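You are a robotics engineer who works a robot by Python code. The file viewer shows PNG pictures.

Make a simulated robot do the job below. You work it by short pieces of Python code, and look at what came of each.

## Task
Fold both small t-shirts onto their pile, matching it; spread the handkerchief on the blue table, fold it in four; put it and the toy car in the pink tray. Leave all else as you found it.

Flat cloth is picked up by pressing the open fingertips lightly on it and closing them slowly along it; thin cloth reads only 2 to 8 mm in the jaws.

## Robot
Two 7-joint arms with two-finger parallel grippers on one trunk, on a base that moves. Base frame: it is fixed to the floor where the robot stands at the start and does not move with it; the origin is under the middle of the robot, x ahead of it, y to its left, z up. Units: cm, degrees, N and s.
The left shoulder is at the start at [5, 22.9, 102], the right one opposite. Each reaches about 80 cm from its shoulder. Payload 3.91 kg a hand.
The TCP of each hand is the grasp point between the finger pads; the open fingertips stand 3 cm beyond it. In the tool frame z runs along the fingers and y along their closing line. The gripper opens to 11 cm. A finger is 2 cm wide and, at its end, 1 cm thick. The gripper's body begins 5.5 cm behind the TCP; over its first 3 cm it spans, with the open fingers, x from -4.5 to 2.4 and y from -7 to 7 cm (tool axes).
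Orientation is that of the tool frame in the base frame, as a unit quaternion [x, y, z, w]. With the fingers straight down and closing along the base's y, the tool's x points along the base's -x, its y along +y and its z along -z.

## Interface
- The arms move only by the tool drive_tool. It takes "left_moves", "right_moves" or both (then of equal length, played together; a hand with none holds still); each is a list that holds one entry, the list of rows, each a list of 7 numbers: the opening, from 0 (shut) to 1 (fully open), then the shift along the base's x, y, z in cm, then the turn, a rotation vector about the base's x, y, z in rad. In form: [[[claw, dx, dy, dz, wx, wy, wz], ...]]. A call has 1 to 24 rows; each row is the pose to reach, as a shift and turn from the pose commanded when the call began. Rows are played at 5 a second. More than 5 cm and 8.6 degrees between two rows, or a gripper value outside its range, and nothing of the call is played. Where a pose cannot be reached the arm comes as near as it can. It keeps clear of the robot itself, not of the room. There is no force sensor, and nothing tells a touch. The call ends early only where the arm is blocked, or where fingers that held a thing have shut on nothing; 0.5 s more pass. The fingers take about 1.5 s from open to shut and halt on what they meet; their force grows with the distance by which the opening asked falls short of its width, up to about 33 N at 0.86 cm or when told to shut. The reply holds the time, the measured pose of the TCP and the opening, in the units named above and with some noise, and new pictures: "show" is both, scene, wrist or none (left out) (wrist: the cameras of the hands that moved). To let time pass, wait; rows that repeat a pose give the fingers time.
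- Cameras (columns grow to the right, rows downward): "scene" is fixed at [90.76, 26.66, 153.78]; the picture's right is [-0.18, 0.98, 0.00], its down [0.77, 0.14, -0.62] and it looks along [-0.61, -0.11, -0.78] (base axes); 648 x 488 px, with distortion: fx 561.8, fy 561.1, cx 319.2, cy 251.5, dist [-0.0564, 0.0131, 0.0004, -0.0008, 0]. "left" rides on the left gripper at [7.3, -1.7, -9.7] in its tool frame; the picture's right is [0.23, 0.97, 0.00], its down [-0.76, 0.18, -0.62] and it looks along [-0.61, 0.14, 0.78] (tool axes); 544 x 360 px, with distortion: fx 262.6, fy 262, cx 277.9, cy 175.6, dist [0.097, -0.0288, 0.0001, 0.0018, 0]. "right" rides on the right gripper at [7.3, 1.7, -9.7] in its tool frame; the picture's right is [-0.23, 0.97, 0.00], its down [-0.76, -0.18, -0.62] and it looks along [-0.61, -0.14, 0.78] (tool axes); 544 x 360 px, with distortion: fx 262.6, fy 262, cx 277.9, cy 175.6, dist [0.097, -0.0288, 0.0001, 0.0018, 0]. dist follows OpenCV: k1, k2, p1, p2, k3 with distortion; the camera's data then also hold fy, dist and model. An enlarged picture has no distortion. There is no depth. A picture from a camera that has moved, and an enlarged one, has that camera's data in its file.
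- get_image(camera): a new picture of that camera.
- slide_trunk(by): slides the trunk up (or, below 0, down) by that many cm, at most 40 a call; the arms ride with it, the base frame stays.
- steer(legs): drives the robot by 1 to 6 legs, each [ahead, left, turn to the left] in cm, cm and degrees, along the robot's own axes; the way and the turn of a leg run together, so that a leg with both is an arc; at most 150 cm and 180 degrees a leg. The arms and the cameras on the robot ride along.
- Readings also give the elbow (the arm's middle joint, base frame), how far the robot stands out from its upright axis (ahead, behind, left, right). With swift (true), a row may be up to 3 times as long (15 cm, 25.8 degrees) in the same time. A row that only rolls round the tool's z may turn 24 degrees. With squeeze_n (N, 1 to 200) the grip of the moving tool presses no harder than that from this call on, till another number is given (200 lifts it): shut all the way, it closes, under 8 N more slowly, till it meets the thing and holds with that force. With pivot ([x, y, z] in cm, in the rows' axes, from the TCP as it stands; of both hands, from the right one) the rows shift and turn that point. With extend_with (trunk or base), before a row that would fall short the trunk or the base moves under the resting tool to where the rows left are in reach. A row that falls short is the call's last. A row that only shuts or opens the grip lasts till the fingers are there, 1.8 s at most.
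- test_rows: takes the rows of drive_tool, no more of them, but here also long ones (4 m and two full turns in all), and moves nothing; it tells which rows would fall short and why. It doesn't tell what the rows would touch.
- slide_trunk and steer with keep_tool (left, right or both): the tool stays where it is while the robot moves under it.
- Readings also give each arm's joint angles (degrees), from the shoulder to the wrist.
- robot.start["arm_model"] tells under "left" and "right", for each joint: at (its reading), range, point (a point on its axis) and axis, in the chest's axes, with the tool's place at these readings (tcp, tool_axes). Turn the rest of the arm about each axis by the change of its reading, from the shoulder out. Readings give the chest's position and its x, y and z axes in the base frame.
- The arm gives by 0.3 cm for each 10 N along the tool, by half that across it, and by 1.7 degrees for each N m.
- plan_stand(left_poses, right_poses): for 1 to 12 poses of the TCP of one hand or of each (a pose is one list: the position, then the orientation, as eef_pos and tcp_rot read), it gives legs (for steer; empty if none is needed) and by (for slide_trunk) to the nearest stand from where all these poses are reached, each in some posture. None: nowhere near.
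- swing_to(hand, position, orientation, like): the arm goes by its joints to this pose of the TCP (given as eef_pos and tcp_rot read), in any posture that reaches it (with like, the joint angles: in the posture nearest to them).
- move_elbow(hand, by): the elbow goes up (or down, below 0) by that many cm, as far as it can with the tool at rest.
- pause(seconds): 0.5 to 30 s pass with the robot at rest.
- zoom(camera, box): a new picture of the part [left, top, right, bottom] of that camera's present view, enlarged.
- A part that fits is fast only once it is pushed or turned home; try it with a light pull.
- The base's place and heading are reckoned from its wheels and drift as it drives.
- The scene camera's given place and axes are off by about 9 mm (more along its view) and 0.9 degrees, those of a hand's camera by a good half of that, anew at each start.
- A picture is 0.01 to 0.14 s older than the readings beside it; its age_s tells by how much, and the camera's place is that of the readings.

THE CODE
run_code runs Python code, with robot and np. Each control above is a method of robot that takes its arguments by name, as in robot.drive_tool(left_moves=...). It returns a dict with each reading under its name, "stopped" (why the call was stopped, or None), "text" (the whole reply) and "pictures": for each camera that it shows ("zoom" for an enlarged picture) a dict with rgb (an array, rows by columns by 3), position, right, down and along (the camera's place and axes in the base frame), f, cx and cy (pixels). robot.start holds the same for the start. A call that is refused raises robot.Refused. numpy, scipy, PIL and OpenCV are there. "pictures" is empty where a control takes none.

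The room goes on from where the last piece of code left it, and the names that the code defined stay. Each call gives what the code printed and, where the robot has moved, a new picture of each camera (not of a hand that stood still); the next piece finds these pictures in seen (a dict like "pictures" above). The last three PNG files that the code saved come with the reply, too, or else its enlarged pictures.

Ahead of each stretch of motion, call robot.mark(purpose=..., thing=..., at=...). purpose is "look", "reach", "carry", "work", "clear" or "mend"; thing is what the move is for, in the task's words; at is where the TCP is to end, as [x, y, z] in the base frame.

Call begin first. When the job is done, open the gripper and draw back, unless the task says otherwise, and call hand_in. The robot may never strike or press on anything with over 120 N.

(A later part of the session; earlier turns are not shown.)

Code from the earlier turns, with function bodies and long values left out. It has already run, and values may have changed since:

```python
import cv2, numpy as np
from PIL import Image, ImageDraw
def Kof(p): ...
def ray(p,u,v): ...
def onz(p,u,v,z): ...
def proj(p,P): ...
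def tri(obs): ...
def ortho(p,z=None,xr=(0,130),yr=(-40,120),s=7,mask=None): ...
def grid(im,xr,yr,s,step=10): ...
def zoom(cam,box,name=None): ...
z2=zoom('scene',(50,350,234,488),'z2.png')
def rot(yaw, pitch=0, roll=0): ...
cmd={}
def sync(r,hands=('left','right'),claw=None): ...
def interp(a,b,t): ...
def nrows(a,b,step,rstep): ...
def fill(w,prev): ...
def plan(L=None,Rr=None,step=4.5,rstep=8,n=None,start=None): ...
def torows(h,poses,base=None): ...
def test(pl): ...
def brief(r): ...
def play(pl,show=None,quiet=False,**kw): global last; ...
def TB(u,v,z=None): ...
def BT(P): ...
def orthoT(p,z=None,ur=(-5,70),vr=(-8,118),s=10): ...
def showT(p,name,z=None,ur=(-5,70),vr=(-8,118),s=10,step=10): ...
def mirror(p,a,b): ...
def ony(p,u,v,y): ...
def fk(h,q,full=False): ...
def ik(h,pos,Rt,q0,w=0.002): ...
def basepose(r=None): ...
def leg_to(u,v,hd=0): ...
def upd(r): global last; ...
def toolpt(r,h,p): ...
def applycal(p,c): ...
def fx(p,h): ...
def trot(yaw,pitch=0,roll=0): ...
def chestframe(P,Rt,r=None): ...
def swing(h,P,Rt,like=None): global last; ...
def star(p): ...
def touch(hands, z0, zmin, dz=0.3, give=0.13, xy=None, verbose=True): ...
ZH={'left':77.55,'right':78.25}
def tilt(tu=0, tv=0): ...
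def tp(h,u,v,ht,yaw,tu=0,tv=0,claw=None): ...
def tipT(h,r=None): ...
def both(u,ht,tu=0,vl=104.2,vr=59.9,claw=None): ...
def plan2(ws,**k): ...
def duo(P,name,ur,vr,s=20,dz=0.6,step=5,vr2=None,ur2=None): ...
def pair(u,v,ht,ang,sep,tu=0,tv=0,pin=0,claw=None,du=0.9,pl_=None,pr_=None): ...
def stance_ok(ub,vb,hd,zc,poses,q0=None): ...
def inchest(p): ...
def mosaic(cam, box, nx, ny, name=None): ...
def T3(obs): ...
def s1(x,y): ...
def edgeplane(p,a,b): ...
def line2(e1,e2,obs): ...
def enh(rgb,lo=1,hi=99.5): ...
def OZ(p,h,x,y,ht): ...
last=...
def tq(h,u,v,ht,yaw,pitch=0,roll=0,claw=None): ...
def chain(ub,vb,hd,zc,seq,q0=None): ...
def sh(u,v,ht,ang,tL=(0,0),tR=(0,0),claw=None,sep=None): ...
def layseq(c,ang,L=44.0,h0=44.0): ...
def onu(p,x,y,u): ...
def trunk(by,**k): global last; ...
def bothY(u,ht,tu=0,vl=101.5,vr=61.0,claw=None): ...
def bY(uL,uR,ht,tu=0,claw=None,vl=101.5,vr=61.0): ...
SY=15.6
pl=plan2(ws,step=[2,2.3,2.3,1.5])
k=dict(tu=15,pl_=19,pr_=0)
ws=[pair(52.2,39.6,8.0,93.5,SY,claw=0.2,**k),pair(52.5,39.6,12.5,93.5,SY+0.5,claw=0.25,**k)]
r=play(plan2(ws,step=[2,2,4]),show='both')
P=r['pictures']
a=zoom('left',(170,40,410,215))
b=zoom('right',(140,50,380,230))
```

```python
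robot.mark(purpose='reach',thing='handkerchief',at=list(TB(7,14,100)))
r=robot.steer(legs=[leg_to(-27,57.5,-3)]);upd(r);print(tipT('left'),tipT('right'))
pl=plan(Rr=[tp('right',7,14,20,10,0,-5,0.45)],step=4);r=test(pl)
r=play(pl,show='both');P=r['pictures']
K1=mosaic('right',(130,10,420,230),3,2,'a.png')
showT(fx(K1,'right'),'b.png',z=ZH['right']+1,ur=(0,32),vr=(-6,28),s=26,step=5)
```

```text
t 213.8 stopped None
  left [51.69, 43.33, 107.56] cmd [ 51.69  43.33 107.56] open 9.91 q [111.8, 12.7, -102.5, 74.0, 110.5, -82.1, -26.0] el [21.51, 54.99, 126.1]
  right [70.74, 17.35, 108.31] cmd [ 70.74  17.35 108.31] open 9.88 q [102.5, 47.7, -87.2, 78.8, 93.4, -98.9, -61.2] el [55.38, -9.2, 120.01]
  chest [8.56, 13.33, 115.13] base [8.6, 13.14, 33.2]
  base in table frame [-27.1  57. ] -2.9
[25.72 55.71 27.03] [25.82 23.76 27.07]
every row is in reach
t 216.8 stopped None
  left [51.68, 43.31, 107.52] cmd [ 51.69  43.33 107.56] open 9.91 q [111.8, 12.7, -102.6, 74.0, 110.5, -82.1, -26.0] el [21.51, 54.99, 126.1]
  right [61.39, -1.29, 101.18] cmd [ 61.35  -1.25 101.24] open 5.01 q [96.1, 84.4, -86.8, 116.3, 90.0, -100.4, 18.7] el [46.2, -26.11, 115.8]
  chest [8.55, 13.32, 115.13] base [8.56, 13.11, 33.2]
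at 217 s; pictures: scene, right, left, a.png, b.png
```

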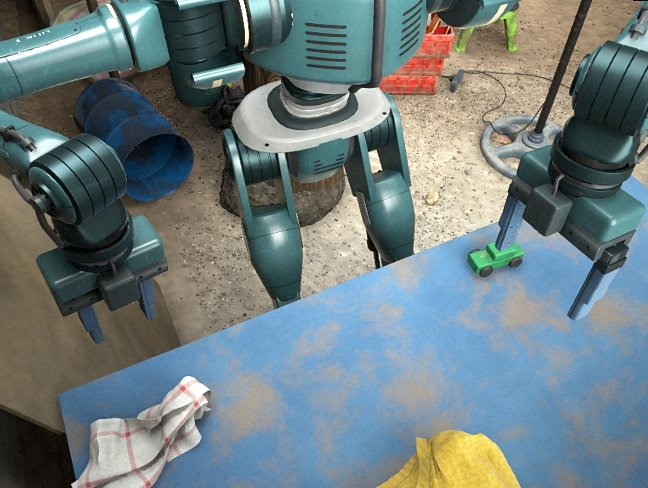

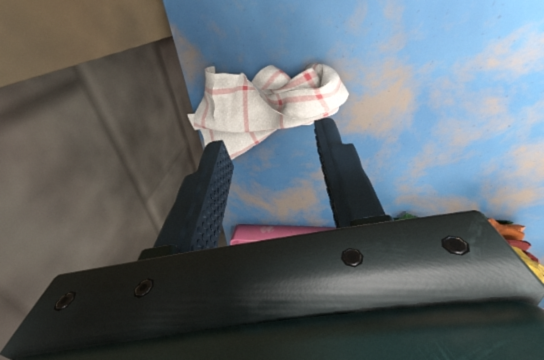

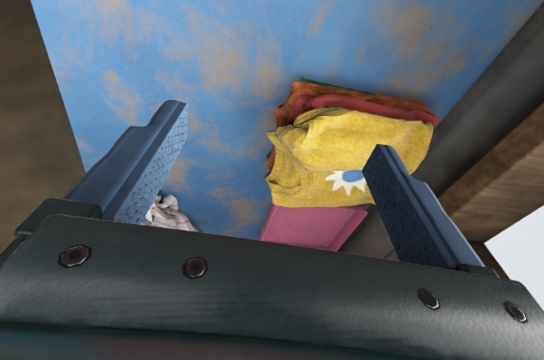

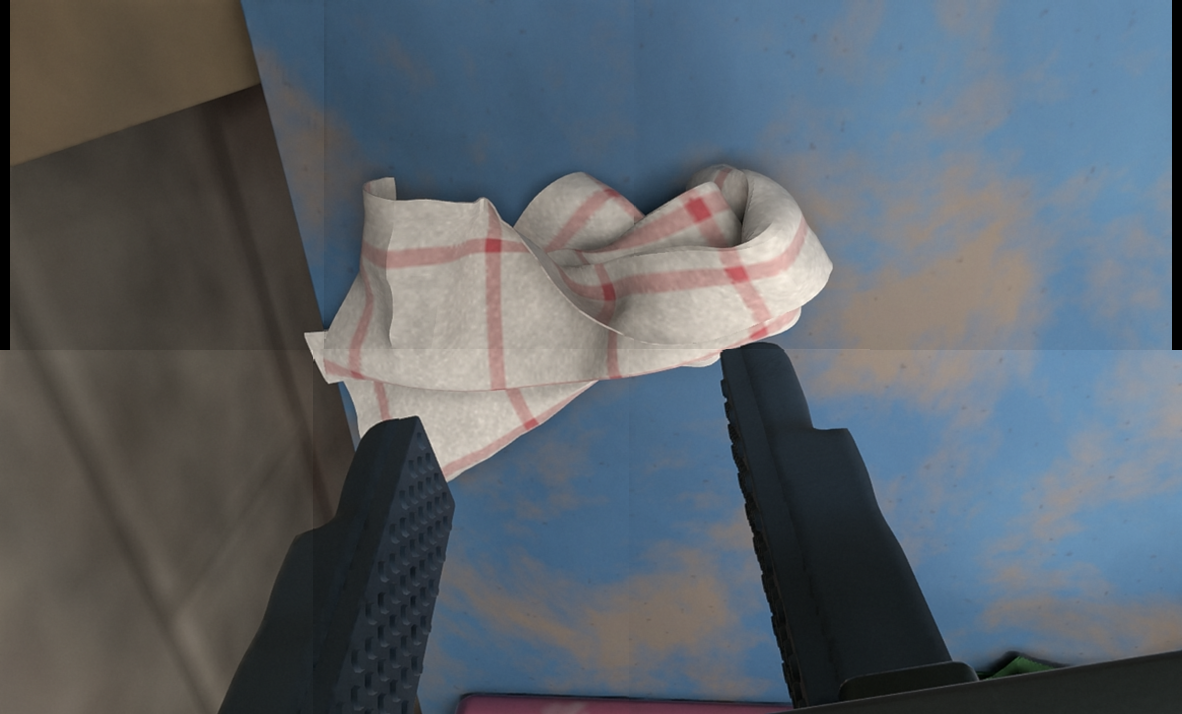

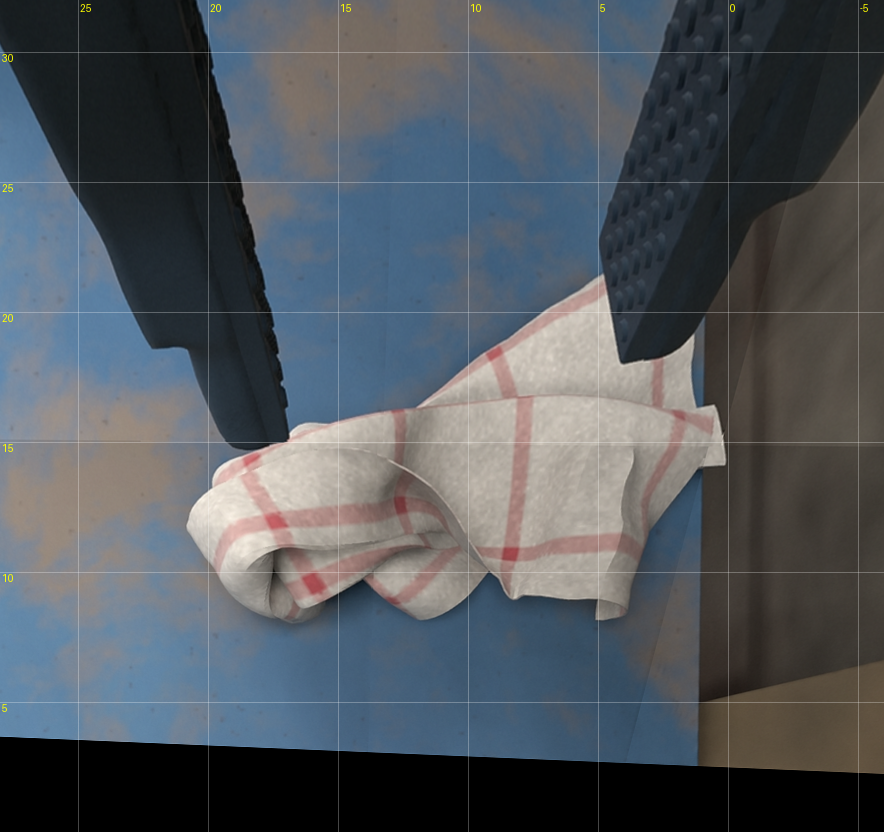

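```python
print(T3([(fx(K1,'right'),393,178),(z2,152,255)]),T3([(fx(K1,'right'),493,245),(z2,278,295)]))
wr=[tp('right',9,6.5,8,12,0,-6,0.34),tp('right',9.2,5.2,4.5,12,0,-3,0.34)]
pl=plan(Rr=wr,step=[3,1.8]);r=test(pl)
robot.mark(purpose='reach',thing='handkerchief',at=list(wr[-1][0]))
r=play(pl,show='both');P=r['pictures']
K2=mosaic('right',(170,40,390,200),2,2,'a.png')
zs=zoom('scene',(40,360,160,470),'b.png')
```

```text
(array([7.9, 4.7, 2.4]), array([0.66, 0.66])) (array([10.8,  8.1,  1.2]), array([0.18, 0.18]))
every row is in reach
t 218.9 stopped None
  left [51.68, 43.31, 107.52] cmd [ 51.69  43.33 107.56] open 9.91 q [111.7, 12.8, -102.7, 74.2, 110.3, -81.9, -25.9] el [21.5, 55.0, 126.19]
  right [68.41, -7.21, 85.71] cmd [68.38 -7.15 85.75] open 3.71 q [81.1, 83.0, -99.5, 95.6, 83.8, -72.3, -0.8] el [46.69, -25.6, 114.09]
  chest [8.56, 13.3, 115.34] base [8.56, 13.11, 33.2]
at 219 s; pictures: scene, right, a.png, b.png
```

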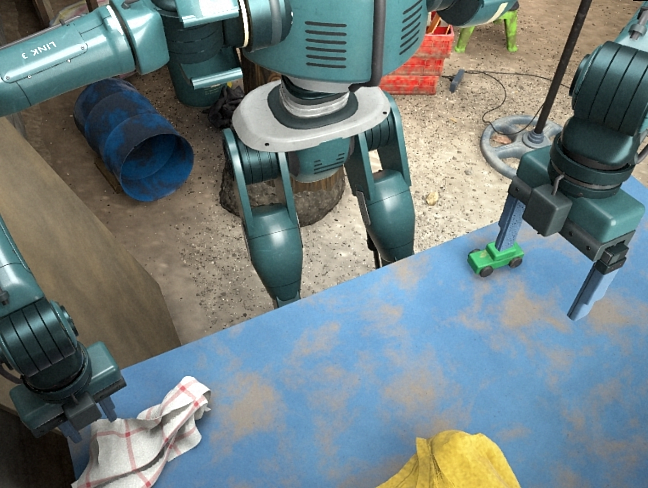

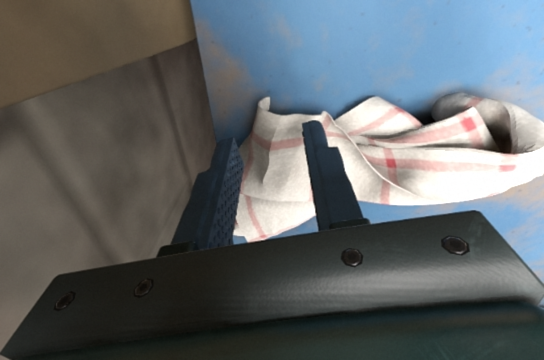

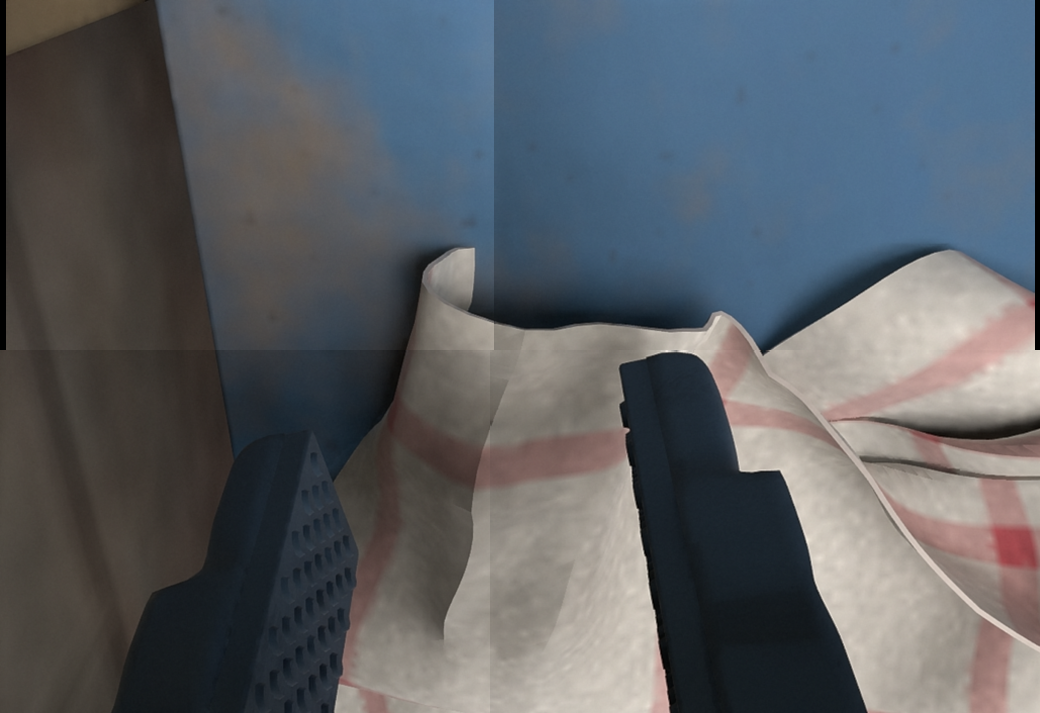

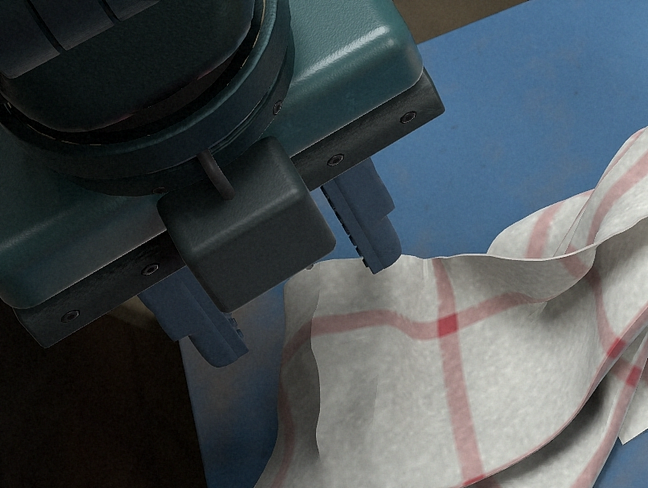

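```python
k1=fx(K1,'right');k2=fx(K2,'right')
def T3h(obs,h):
    X,e=tri(obs);t=BT(X);t[2]-=ZH[h];return t.round(1),np.round(e,2)
print('corner',T3h([(k1,394,178),(k2,474,248)],'right'),OZ(K2,'right',474,248,0.1))
for n,a in dict(curl=(424,280,0.7),edge=(550,328,1.5),stripe=(395,405,0.5),tableedge=(225,400,0)).items(): print(n,OZ(K2,'right',*a))
```

```text
corner (array([ 8.5,  4.6, -0.6]), array([0.11, 0.11])) [8.2 4.7 0.1]
curl [8.4 4.  0.7]
edge [8.8 5.9 1.5]
stripe [10.6  3.4  0.5]
tableedge [10.8  0.5  0. ]
at 219 s; pictures: none, as the robot has not moved
```

```python
robot.mark(purpose='reach',thing='handkerchief',at=list(TB(9.5,4.1,81.2)))
r=play(plan(Rr=[tp('right',9.5,4.1,2.5,10,0,0,0.26),tp('right',9.5,4.1,0.3,10,0,0,0.26)],step=1.5),quiet=True)
r=touch(['right'],81.2,80.0,dz=0.25,give=0.13);print(tipT('right'))
robot.mark(purpose='work',thing='handkerchief',at=list(cmd['right'][0]))
r=play(plan(Rr=[(None,None,0)],n=[3]),show='both')
a=zoom('right',(190,70,370,190),'a.png')
```

```text
right cmd 81.2 give 0.17
[9.57 4.01 0.12]
t 226.5 stopped None
  left [51.64, 43.32, 107.54] cmd [ 51.69  43.33 107.56] open 9.91 q [111.7, 12.8, -102.7, 74.2, 110.3, -81.9, -25.9] el [21.49, 54.99, 126.2]
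  right [69.42, -7.98, 81.37] cmd [69.36 -7.99 81.2 ] open 0.17 q [75.5, 79.7, -100.8, 87.5, 88.1, -64.8, -4.3] el [47.71, -24.5, 113.12]
  chest [8.52, 13.31, 115.34] base [8.56, 13.11, 33.2]
at 227 s; pictures: scene, right, a.png
```

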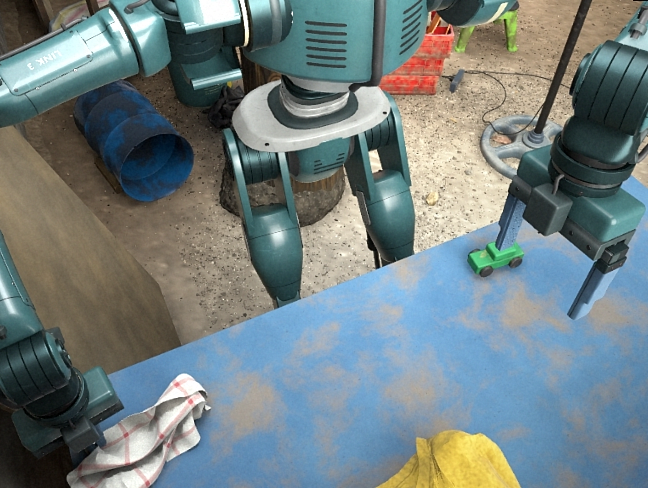

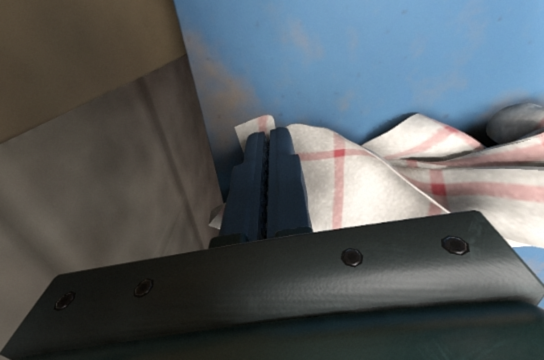

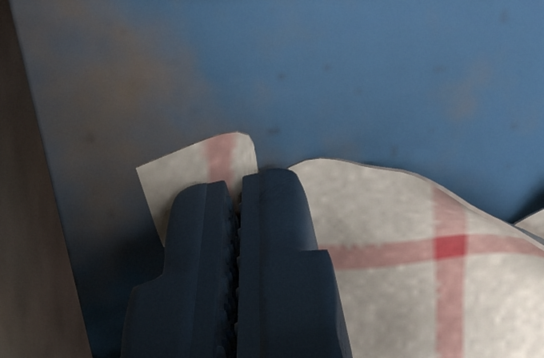

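```python
wr=[tp('right',9.8,4.6,5,10,0,0,0),tp('right',12,16,26,20,0,0,0),tp('right',12,44,40,30,5,10,0)]
wl=[tp('left',24,58,27,-90,5,-10,0.9),tp('left',18,66,25,-90,0,-30,0.7),tp('left',12,68,20,-90,0,-50,0.5)]
pl=plan(L=wl,Rr=wr,step=[2,3.3,3.3]);r=test(pl)
if 'every row' in r['text']:
    robot.mark(purpose='work',thing='handkerchief',at=list(wr[-1][0]))
    r=play(pl,show='both');P=r['pictures']
    KS=mosaic('scene',(320,80,500,380),2,3,'a.png')
    KL=mosaic('left',(170,20,380,250),2,3,'b.png')
```

```text
every row is in reach
t 231.6 stopped None
  left [32.39, 46.97, 99.47] cmd [32.38 46.97 99.48] open 5.51 q [87.8, 70.7, -94.2, 121.2, 123.7, -47.9, -52.7] el [-5.3, 65.82, 114.4]
  right [48.0, 25.12, 121.13] cmd [ 47.97  25.15 121.19] open 0.17 q [116.9, 37.7, -77.1, 100.7, 117.7, -102.0, 38.5] el [53.81, -5.29, 127.11]
  chest [8.53, 13.29, 115.02] base [8.56, 13.11, 33.2]
at 234 s; pictures: scene, right, left, a.png, b.png
```

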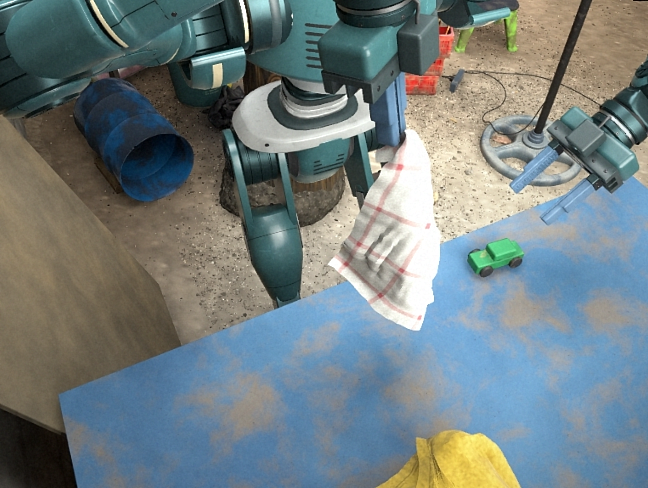

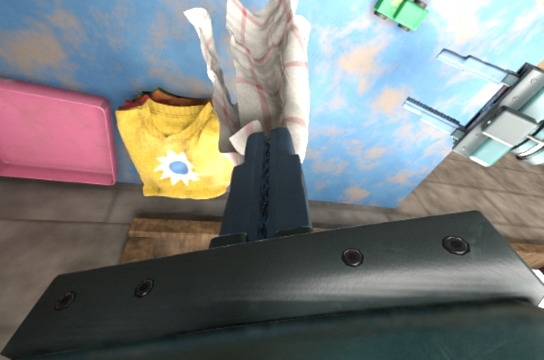

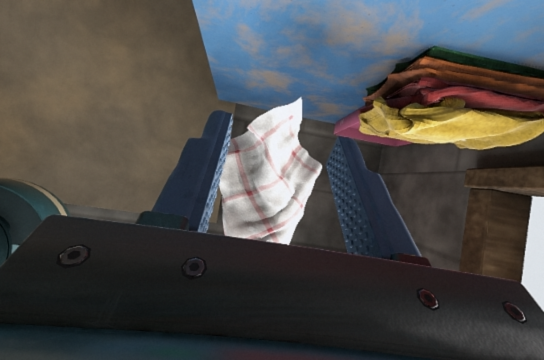

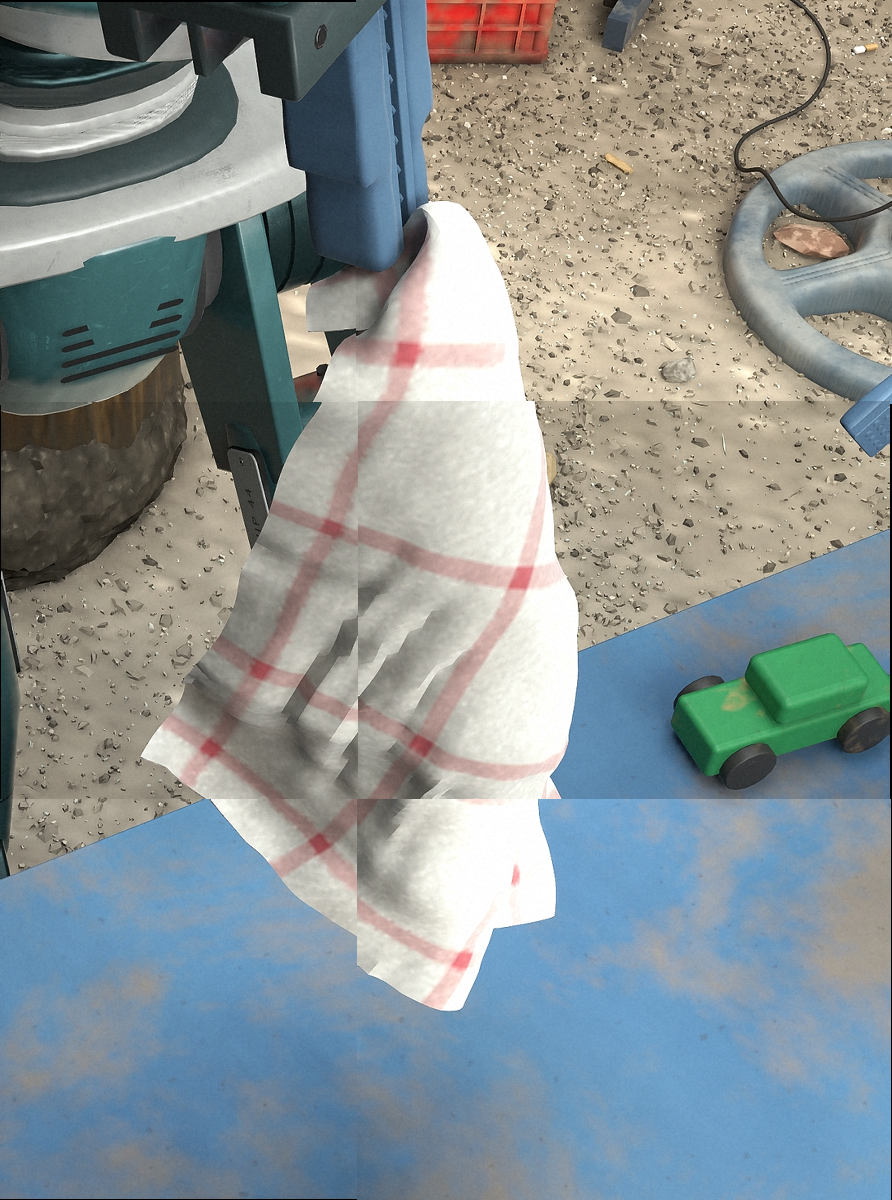

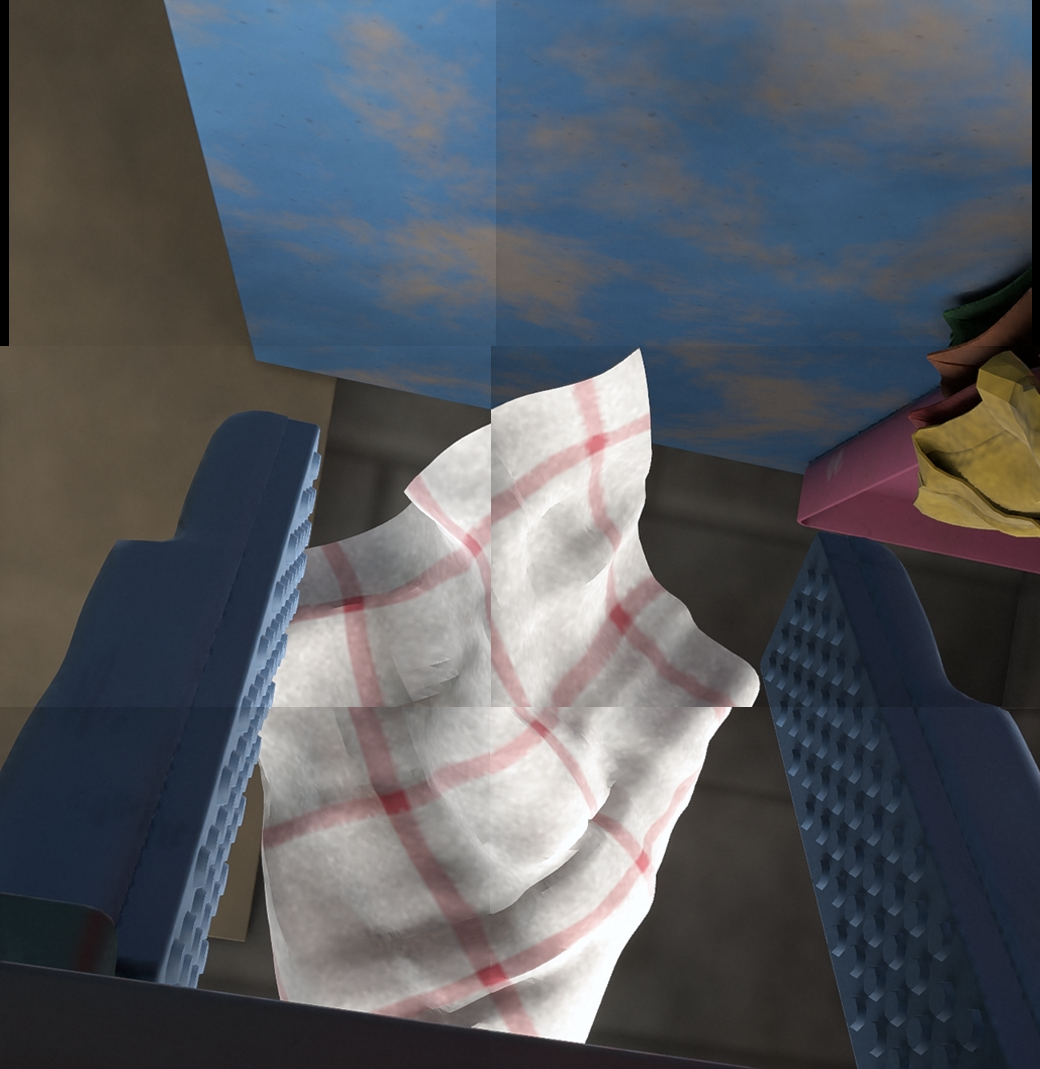

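```python
KR=mosaic('right',(170,0,330,170),2,3,'a.png')
print('c',T3([(KS,143,758),(fx(P['right'],'right'),184,12)]))
print('low',T3([(KS,555,915),(fx(KL,'left'),640,350)]))
print('bulge',T3([(KS,458,1008),(fx(KL,'left'),757,690)]))
```

```text
c (array([11.9, 38.1, 22.9]), array([0.21, 0.21]))
low (array([16. , 52. , 11.5]), array([0.62, 0.62]))
bulge (array([22. , 44.1, 18.8]), array([0.37, 0.37]))
at 237 s; pictures: a.png
```

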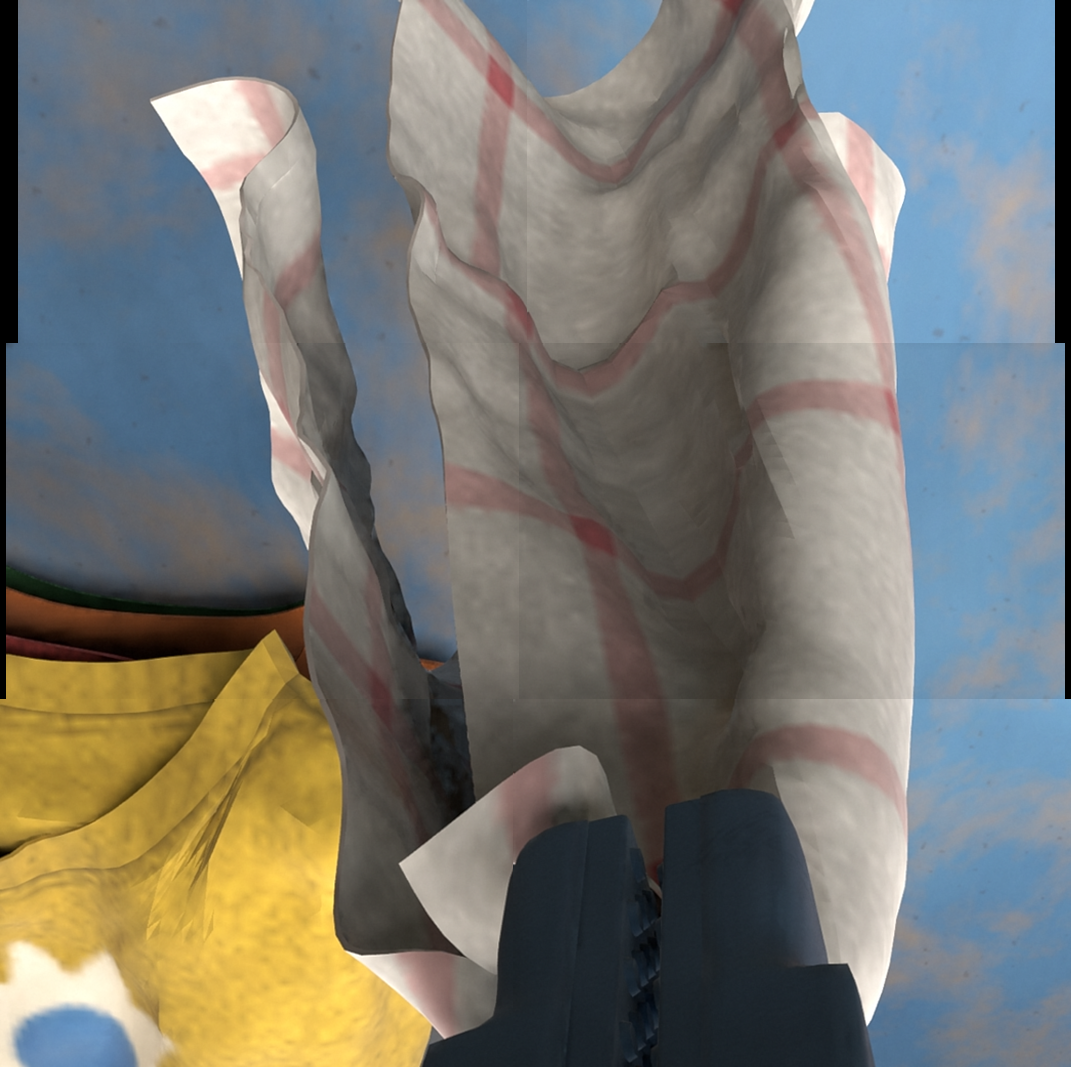

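```python
wr=[tp('right',12,43.5,39,115,5,10,0),tp('right',12,43,38,200,5,10,0)]
wl=[tp('left',12,65,21,-90,0,-60,0.45),tp('left',12.5,60,21,-90,0,-70,0.4)]
pl=plan(L=wl,Rr=wr,step=3,rstep=8.3);r=robot.test_rows(**{h+'_moves':[torows(h,pl[h])] for h in pl});print(r['text'])
if 'every row' in r['text']:
    robot.mark(purpose='reach',thing='handkerchief',at=list(wl[-1][0]))
    r=play(pl,show='both');P=r['pictures']
    KS=mosaic('scene',(330,100,520,380),2,3,'a.png')
    KL=mosaic('left',(170,20,380,250),2,3,'b.png')
```

```text
every row is in reach
t 241.4 stopped None
  left [37.24, 41.28, 99.61] cmd [37.19 41.22 99.58] open 4.32 q [73.5, 62.0, -88.4, 118.2, 141.1, -31.9, -71.4] el [-1.07, 65.9, 110.6]
  right [48.67, 24.34, 119.16] cmd [ 48.56  24.34 119.19] open 0.17 q [109.9, 39.4, -71.4, 104.1, 113.1, -104.1, -130.4] el [54.79, -5.5, 124.31]
  chest [8.55, 13.31, 115.17] base [8.56, 13.11, 33.2]
at 244 s; pictures: scene, right, left, a.png, b.png
```

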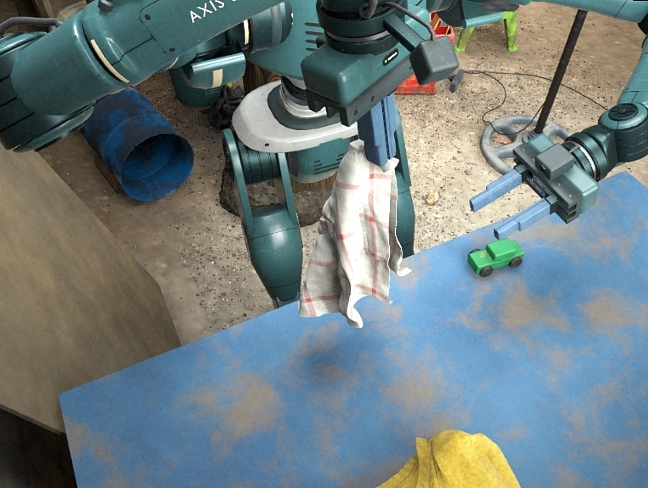

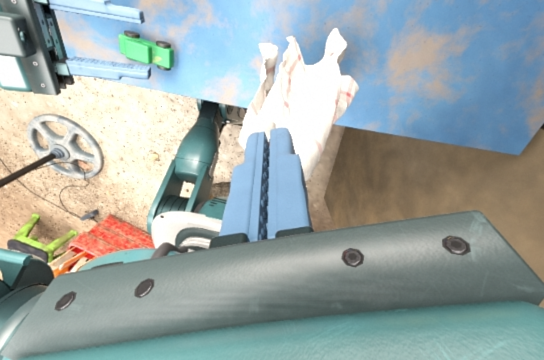

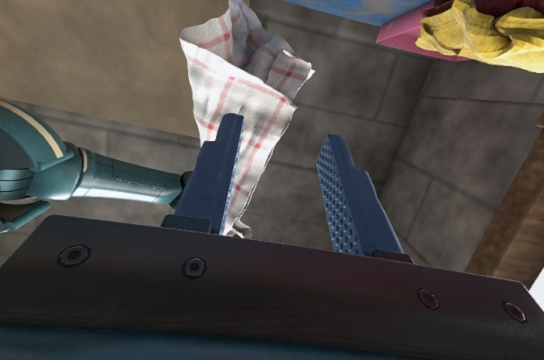

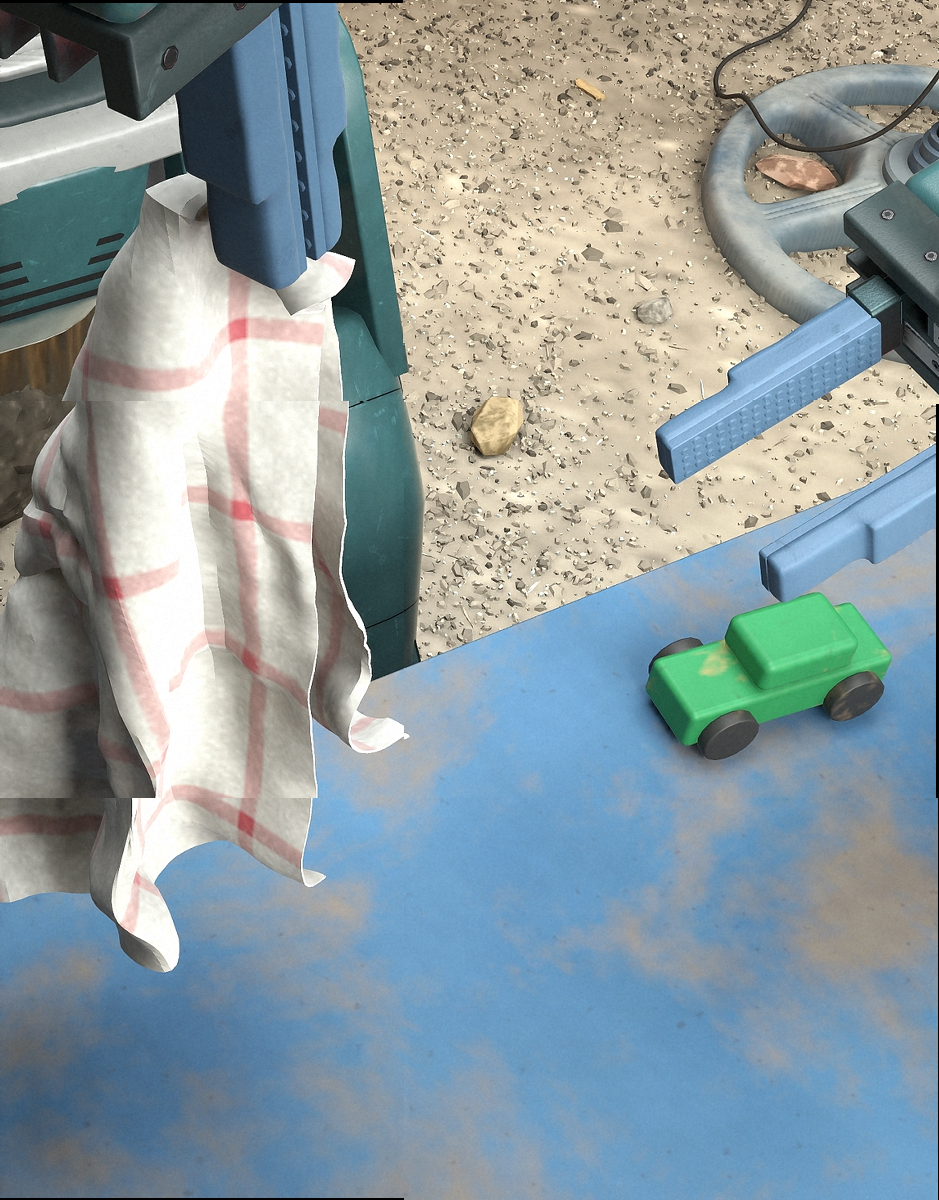

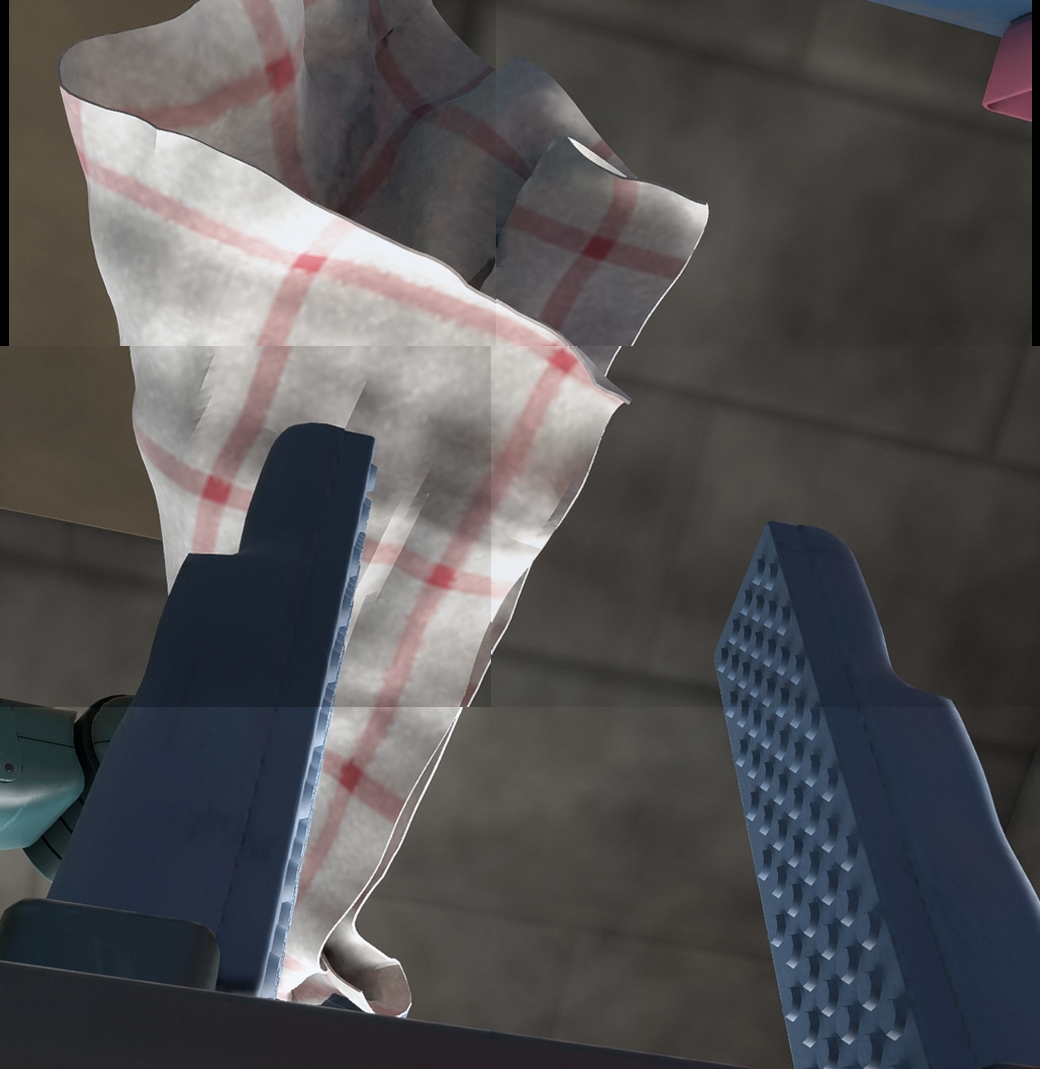

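```python
kl=fx(KL,'left')
for n,a,b in(('c',(406,737),(628,403)),('d',(325,878),(708,205)),('d cross',(246,825),(600,246)),('c cross',(360,690),(563,360))): print(n,T3h([(KS,*a),(kl,*b)],'left'))
print('tips',proj(KS,toolpt(last,'left',[[1,-2.16,3],[-1,-2.16,3],[1,2.16,3],[-1,2.16,3]])).round(0),tipT('right'))
kr=fx(P['right'],'right')
print('c',T3h([(kr,261,43),(kl,628,403)],'left'),'d',T3h([(kr,290,36),(kl,708,205)],'left'))
```

```text
c (array([14.7, 47.8, 19.9]), array([0.2, 0.2]))
d (array([15.8, 45. , 15.6]), array([0.28, 0.28]))
d cross (array([13.8, 43.3, 16.9]), array([0.32, 0.32]))
c cross (array([12.9, 47.6, 19.6]), array([0.6, 0.6]))
tips [[678. 504.]
 [673. 470.]
 [760. 598.]
 [756. 566.]] [12.1  42.92 37.97]
c (array([14.7, 47.8, 19.9]), array([0.17, 0.17])) d (array([15.6, 45.2, 15.6]), array([0.38, 0.38]))
at 244 s; pictures: none, as the robot has not moved
```

```python
wl=[tq('left',17.5,52,18.5,-125,70,0,0.32),tq('left',17.3,46.5,18.2,-138,70,0,0.32)]
pl=plan(L=wl,step=[3,2]);r=test(pl)
robot.mark(purpose='reach',thing='handkerchief',at=list(wl[-1][0]))
r=play(pl,show='both');P=r['pictures']
KS=mosaic('scene',(350,240,450,340),1,2,'a.png')
KL=mosaic('left',(190,40,370,200),2,2,'b.png')
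```

```text
every row is in reach
t 246.9 stopped None
  left [51.36, 33.62, 96.76] cmd [51.26 33.62 96.78] open 3.48 q [73.6, 3.5, -78.6, 41.8, 141.0, -95.4, -97.7] el [25.31, 51.48, 106.7]
  right [48.64, 24.37, 119.18] cmd [ 48.56  24.34 119.19] open 0.17 q [111.2, 39.6, -72.9, 104.0, 113.8, -103.3, -131.1] el [54.69, -5.7, 124.7]
  chest [8.54, 13.31, 115.08] base [8.56, 13.11, 33.2]
at 247 s; pictures: scene, left, a.png, b.png
```

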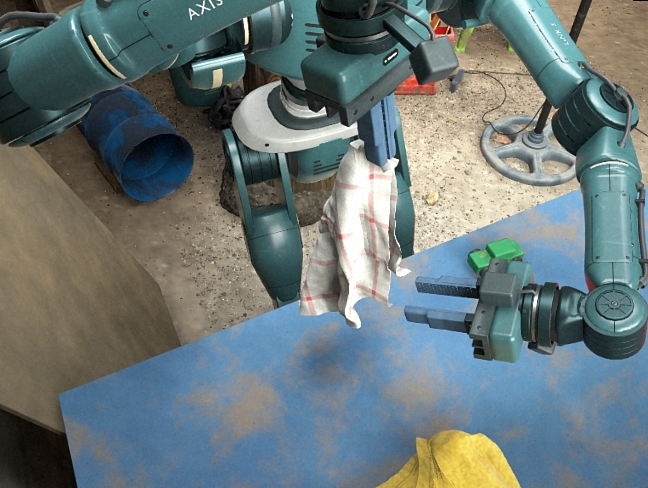

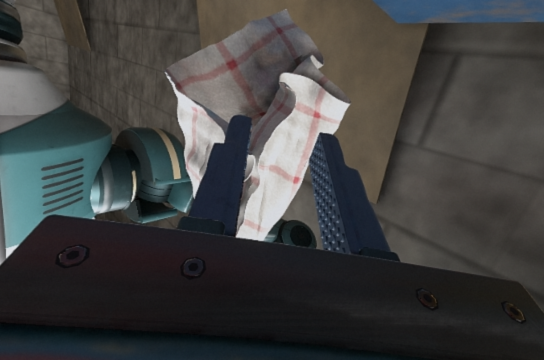

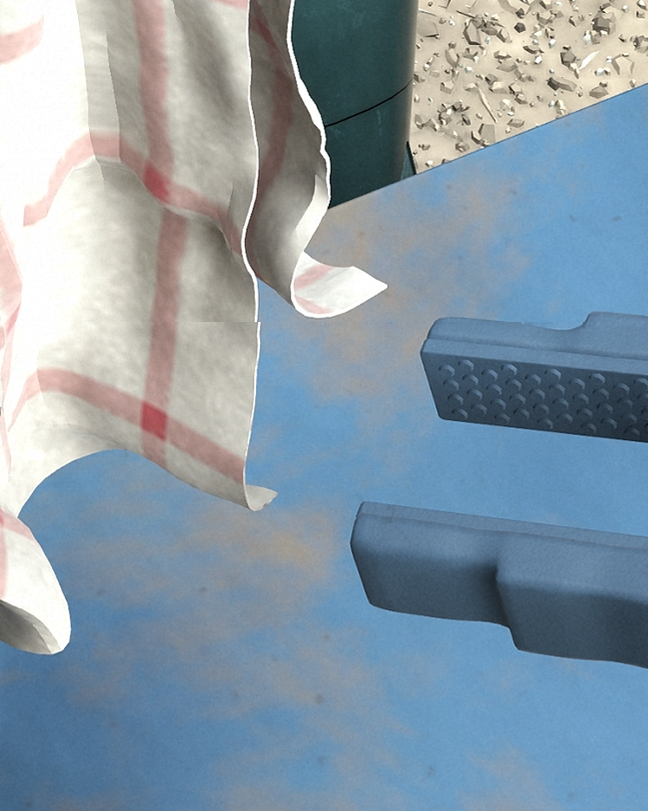

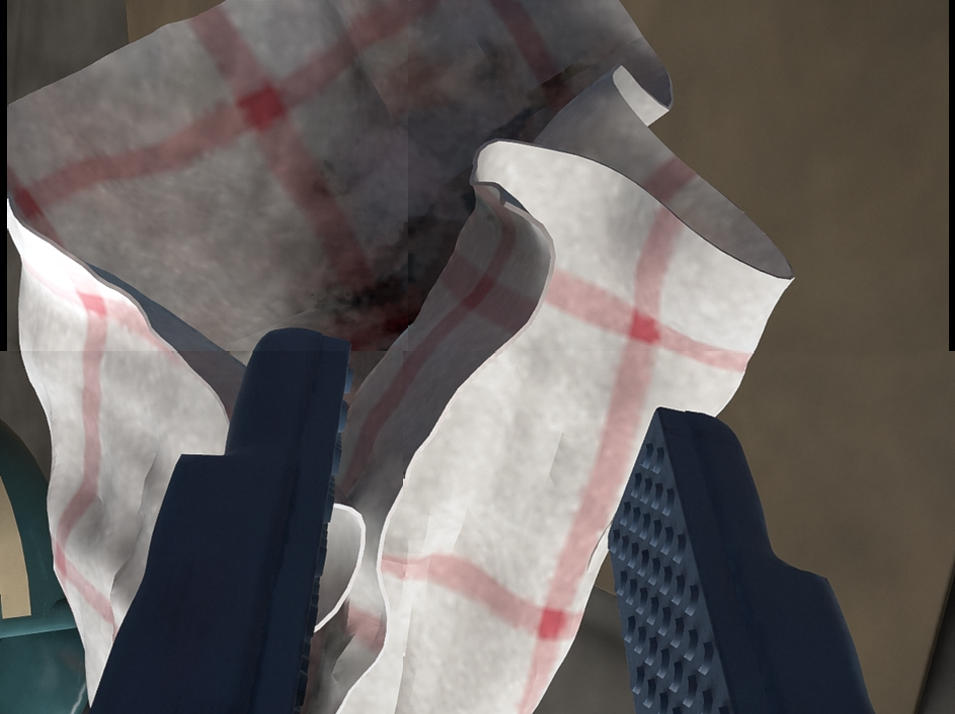

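```python
kl=fx(KL,'left')
dc=T3h([(KS,275,495),(kl,476,182)],'left');dx=T3h([(KS,153,420),(kl,478,297)],'left');de=T3h([(KS,245,470),(kl,550,275)],'left');print(dc,dx,de)
tgt=dx[0]*0.75+de[0]*0.25+np.array([-0.1,-0.1,0.0]);tgt[2]=dx[0][2]-0.2;print(tgt)
if dx[1].max()<0.7:
    wl=[tq('left',tgt[0]+2.3,tgt[1]+2.1,tgt[2]+1.0,-138,70,0,0.32),tq('left',*tgt,-138,70,0,0.32)]
    robot.mark(purpose='reach',thing='handkerchief',at=list(wl[-1][0]))
    r=play(plan(L=wl,step=1.5),show='both')
    a=zoom('left',(190,50,370,190));s1_=zoom('scene',(340,250,460,340))
    robot.mark(purpose='work',thing='handkerchief',at=list(wl[-1][0]))
    r=play(plan(L=[(None,None,0)],n=[1]),show='both')
    b=zoom('left',(190,50,370,190));s2_=zoom('scene',(340,250,460,340))
    Image.fromarray(np.hstack([a['rgb'],b['rgb']])).save('a.png');Image.fromarray(np.hstack([s1_['rgb'],s2_['rgb']])).save('b.png')
```

```text
(array([15.2, 45.3, 15.3]), array([0.01, 0.01])) (array([13.6, 43.2, 17. ]), array([0.14, 0.14])) (array([15.4, 44.2, 16.5]), array([0.43, 0.43]))
[13.95 43.35 16.8 ]
t 248.8 stopped None
  left [50.46, 29.17, 95.3] cmd [50.41 29.1  95.38] open 3.48 q [71.1, 4.2, -80.5, 51.1, 140.8, -87.0, -94.9] el [24.71, 51.61, 105.42]
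  right [48.65, 24.36, 119.16] cmd [ 48.56  24.34 119.19] open 0.17 q [111.1, 39.6, -72.9, 104.0, 113.8, -103.2, -131.1] el [54.71, -5.8, 124.73]
  chest [8.55, 13.31, 115.13] base [8.56, 13.11, 33.2]
t 249.8 stopped None
  left [50.46, 29.16, 95.32] cmd [50.41 29.1  95.38] open 0.18 q [71.1, 4.2, -80.5, 51.1, 140.8, -87.0, -94.9] el [24.71, 51.61, 105.42]
  right [48.65, 24.36, 119.17] cmd [ 48.56  24.34 119.19] open 0.17 q [111.1, 39.6, -72.9, 104.0, 113.8, -103.2, -131.1] el [54.71, -5.8, 124.73]
  chest [8.55, 13.31, 115.13] base [8.56, 13.11, 33.2]
at 250 s; pictures: scene, left, a.png, b.png
```

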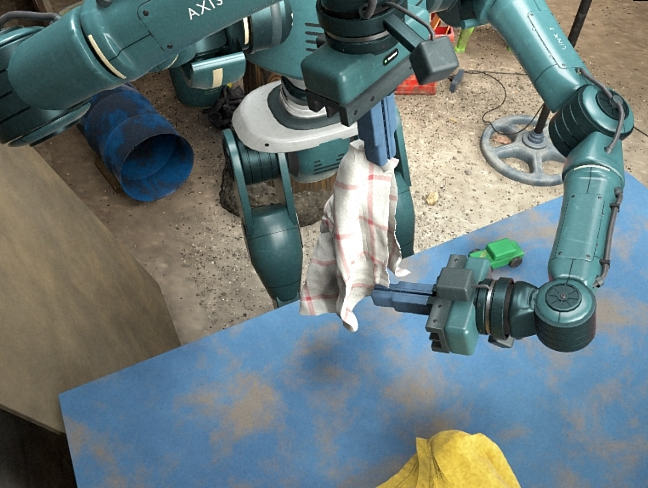

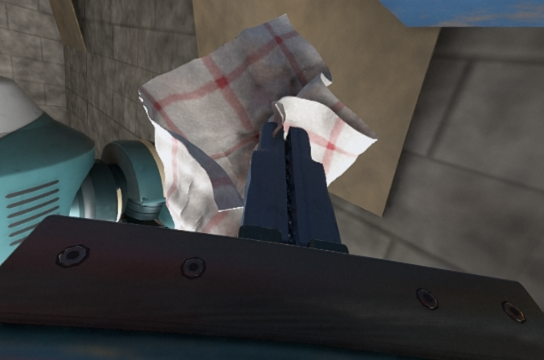

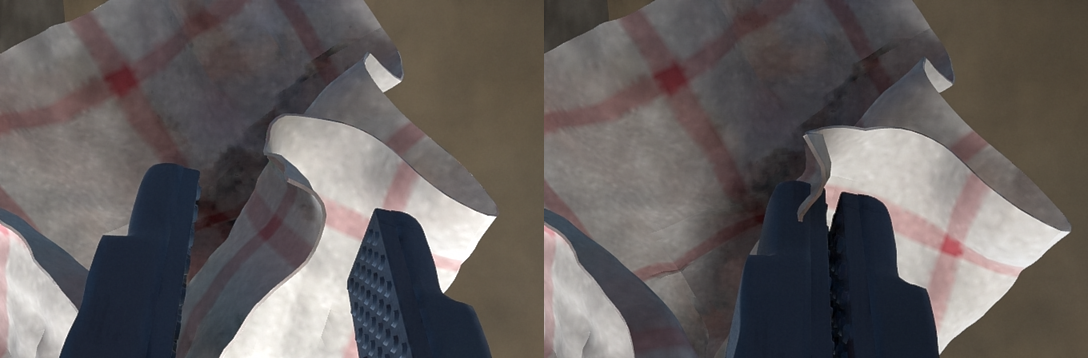

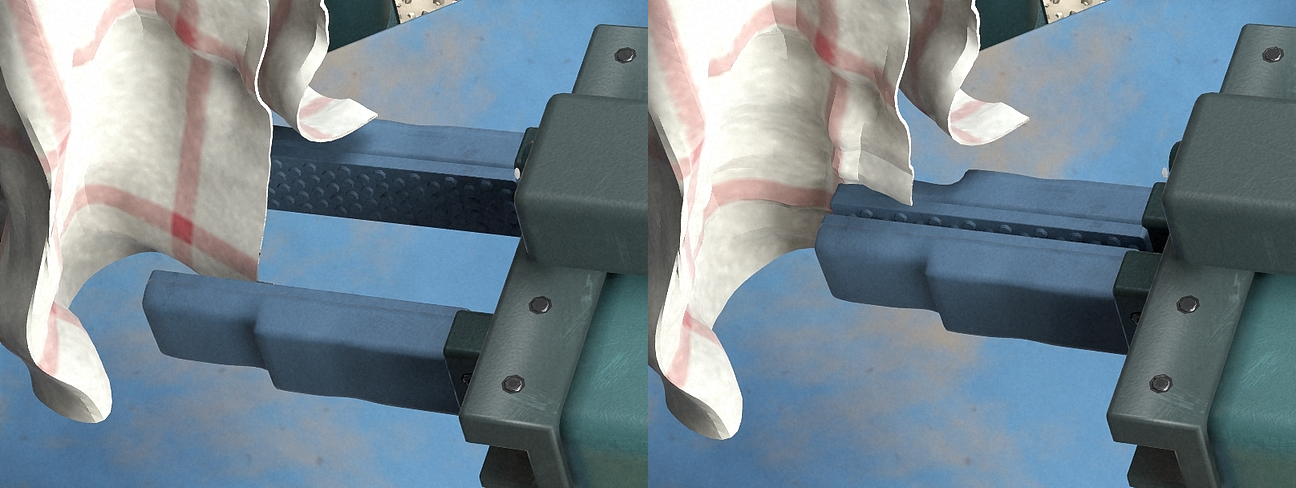

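```python
robot.mark(purpose='carry',thing='handkerchief',at=list(TB(20,52,119)))
r=robot.steer(legs=[leg_to(-18.5,66,-3)]);upd(r);tl,tr=tipT('left'),tipT('right');print(tl,tr)
KS_=21.0
wl=[tq('left',31,56,21.5,-165,42,0,0),tp('left',36.5,58,28,-180,-10,0,0)]
wr=[tp('right',18.5,55,34,220,7,8,0),tp('right',36.5-KS_+0.9,58,28,240,10,5,0)]
pl=plan(L=wl,Rr=wr,step=2);r=test(pl)
print([round(float(np.linalg.norm(a[0]+a[1].apply([0,0,3])-b[0]-b[1].apply([0,0,3])-TB(-0.9,0,-0.7)+TB(0,0,0))),1) for a,b in zip(pl['left'],pl['right'])])
```

```text
t 252.0 stopped None
  left [52.08, 41.65, 95.32] cmd [52.08 41.65 95.32] open 0.18 q [71.2, 4.3, -80.5, 51.4, 140.7, -86.9, -94.7] el [26.4, 64.11, 105.4]
  right [50.28, 36.85, 119.14] cmd [ 50.28  36.85 119.14] open 0.17 q [111.1, 39.7, -72.9, 104.2, 113.8, -103.2, -131.0] el [56.39, 6.69, 124.71]
  chest [10.2, 25.82, 115.12] base [10.2, 25.98, 33.3]
  base in table frame [-18.3  66.4] -2.8
[22.69 52.5  16.75] [20.77 52.08 37.95]
left hand would fall short: row 4, 5, 6, 7, 8, 9, 10, 11 (row 4: joint 6 at its end (1 is at the shoulder); short by 1.2 cm and 4.0 degrees; the last pose is in reach with the trunk moved by 10.0 cm; with extend_with the robot looks for a place from which the rows are in reach)
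[20.3, 19.4, 18.7, 18.3, 18.2, 18.4, 18.0, 18.1, 18.6, 19.6, 21.0]
at 252 s; pictures: scene, right, left
```

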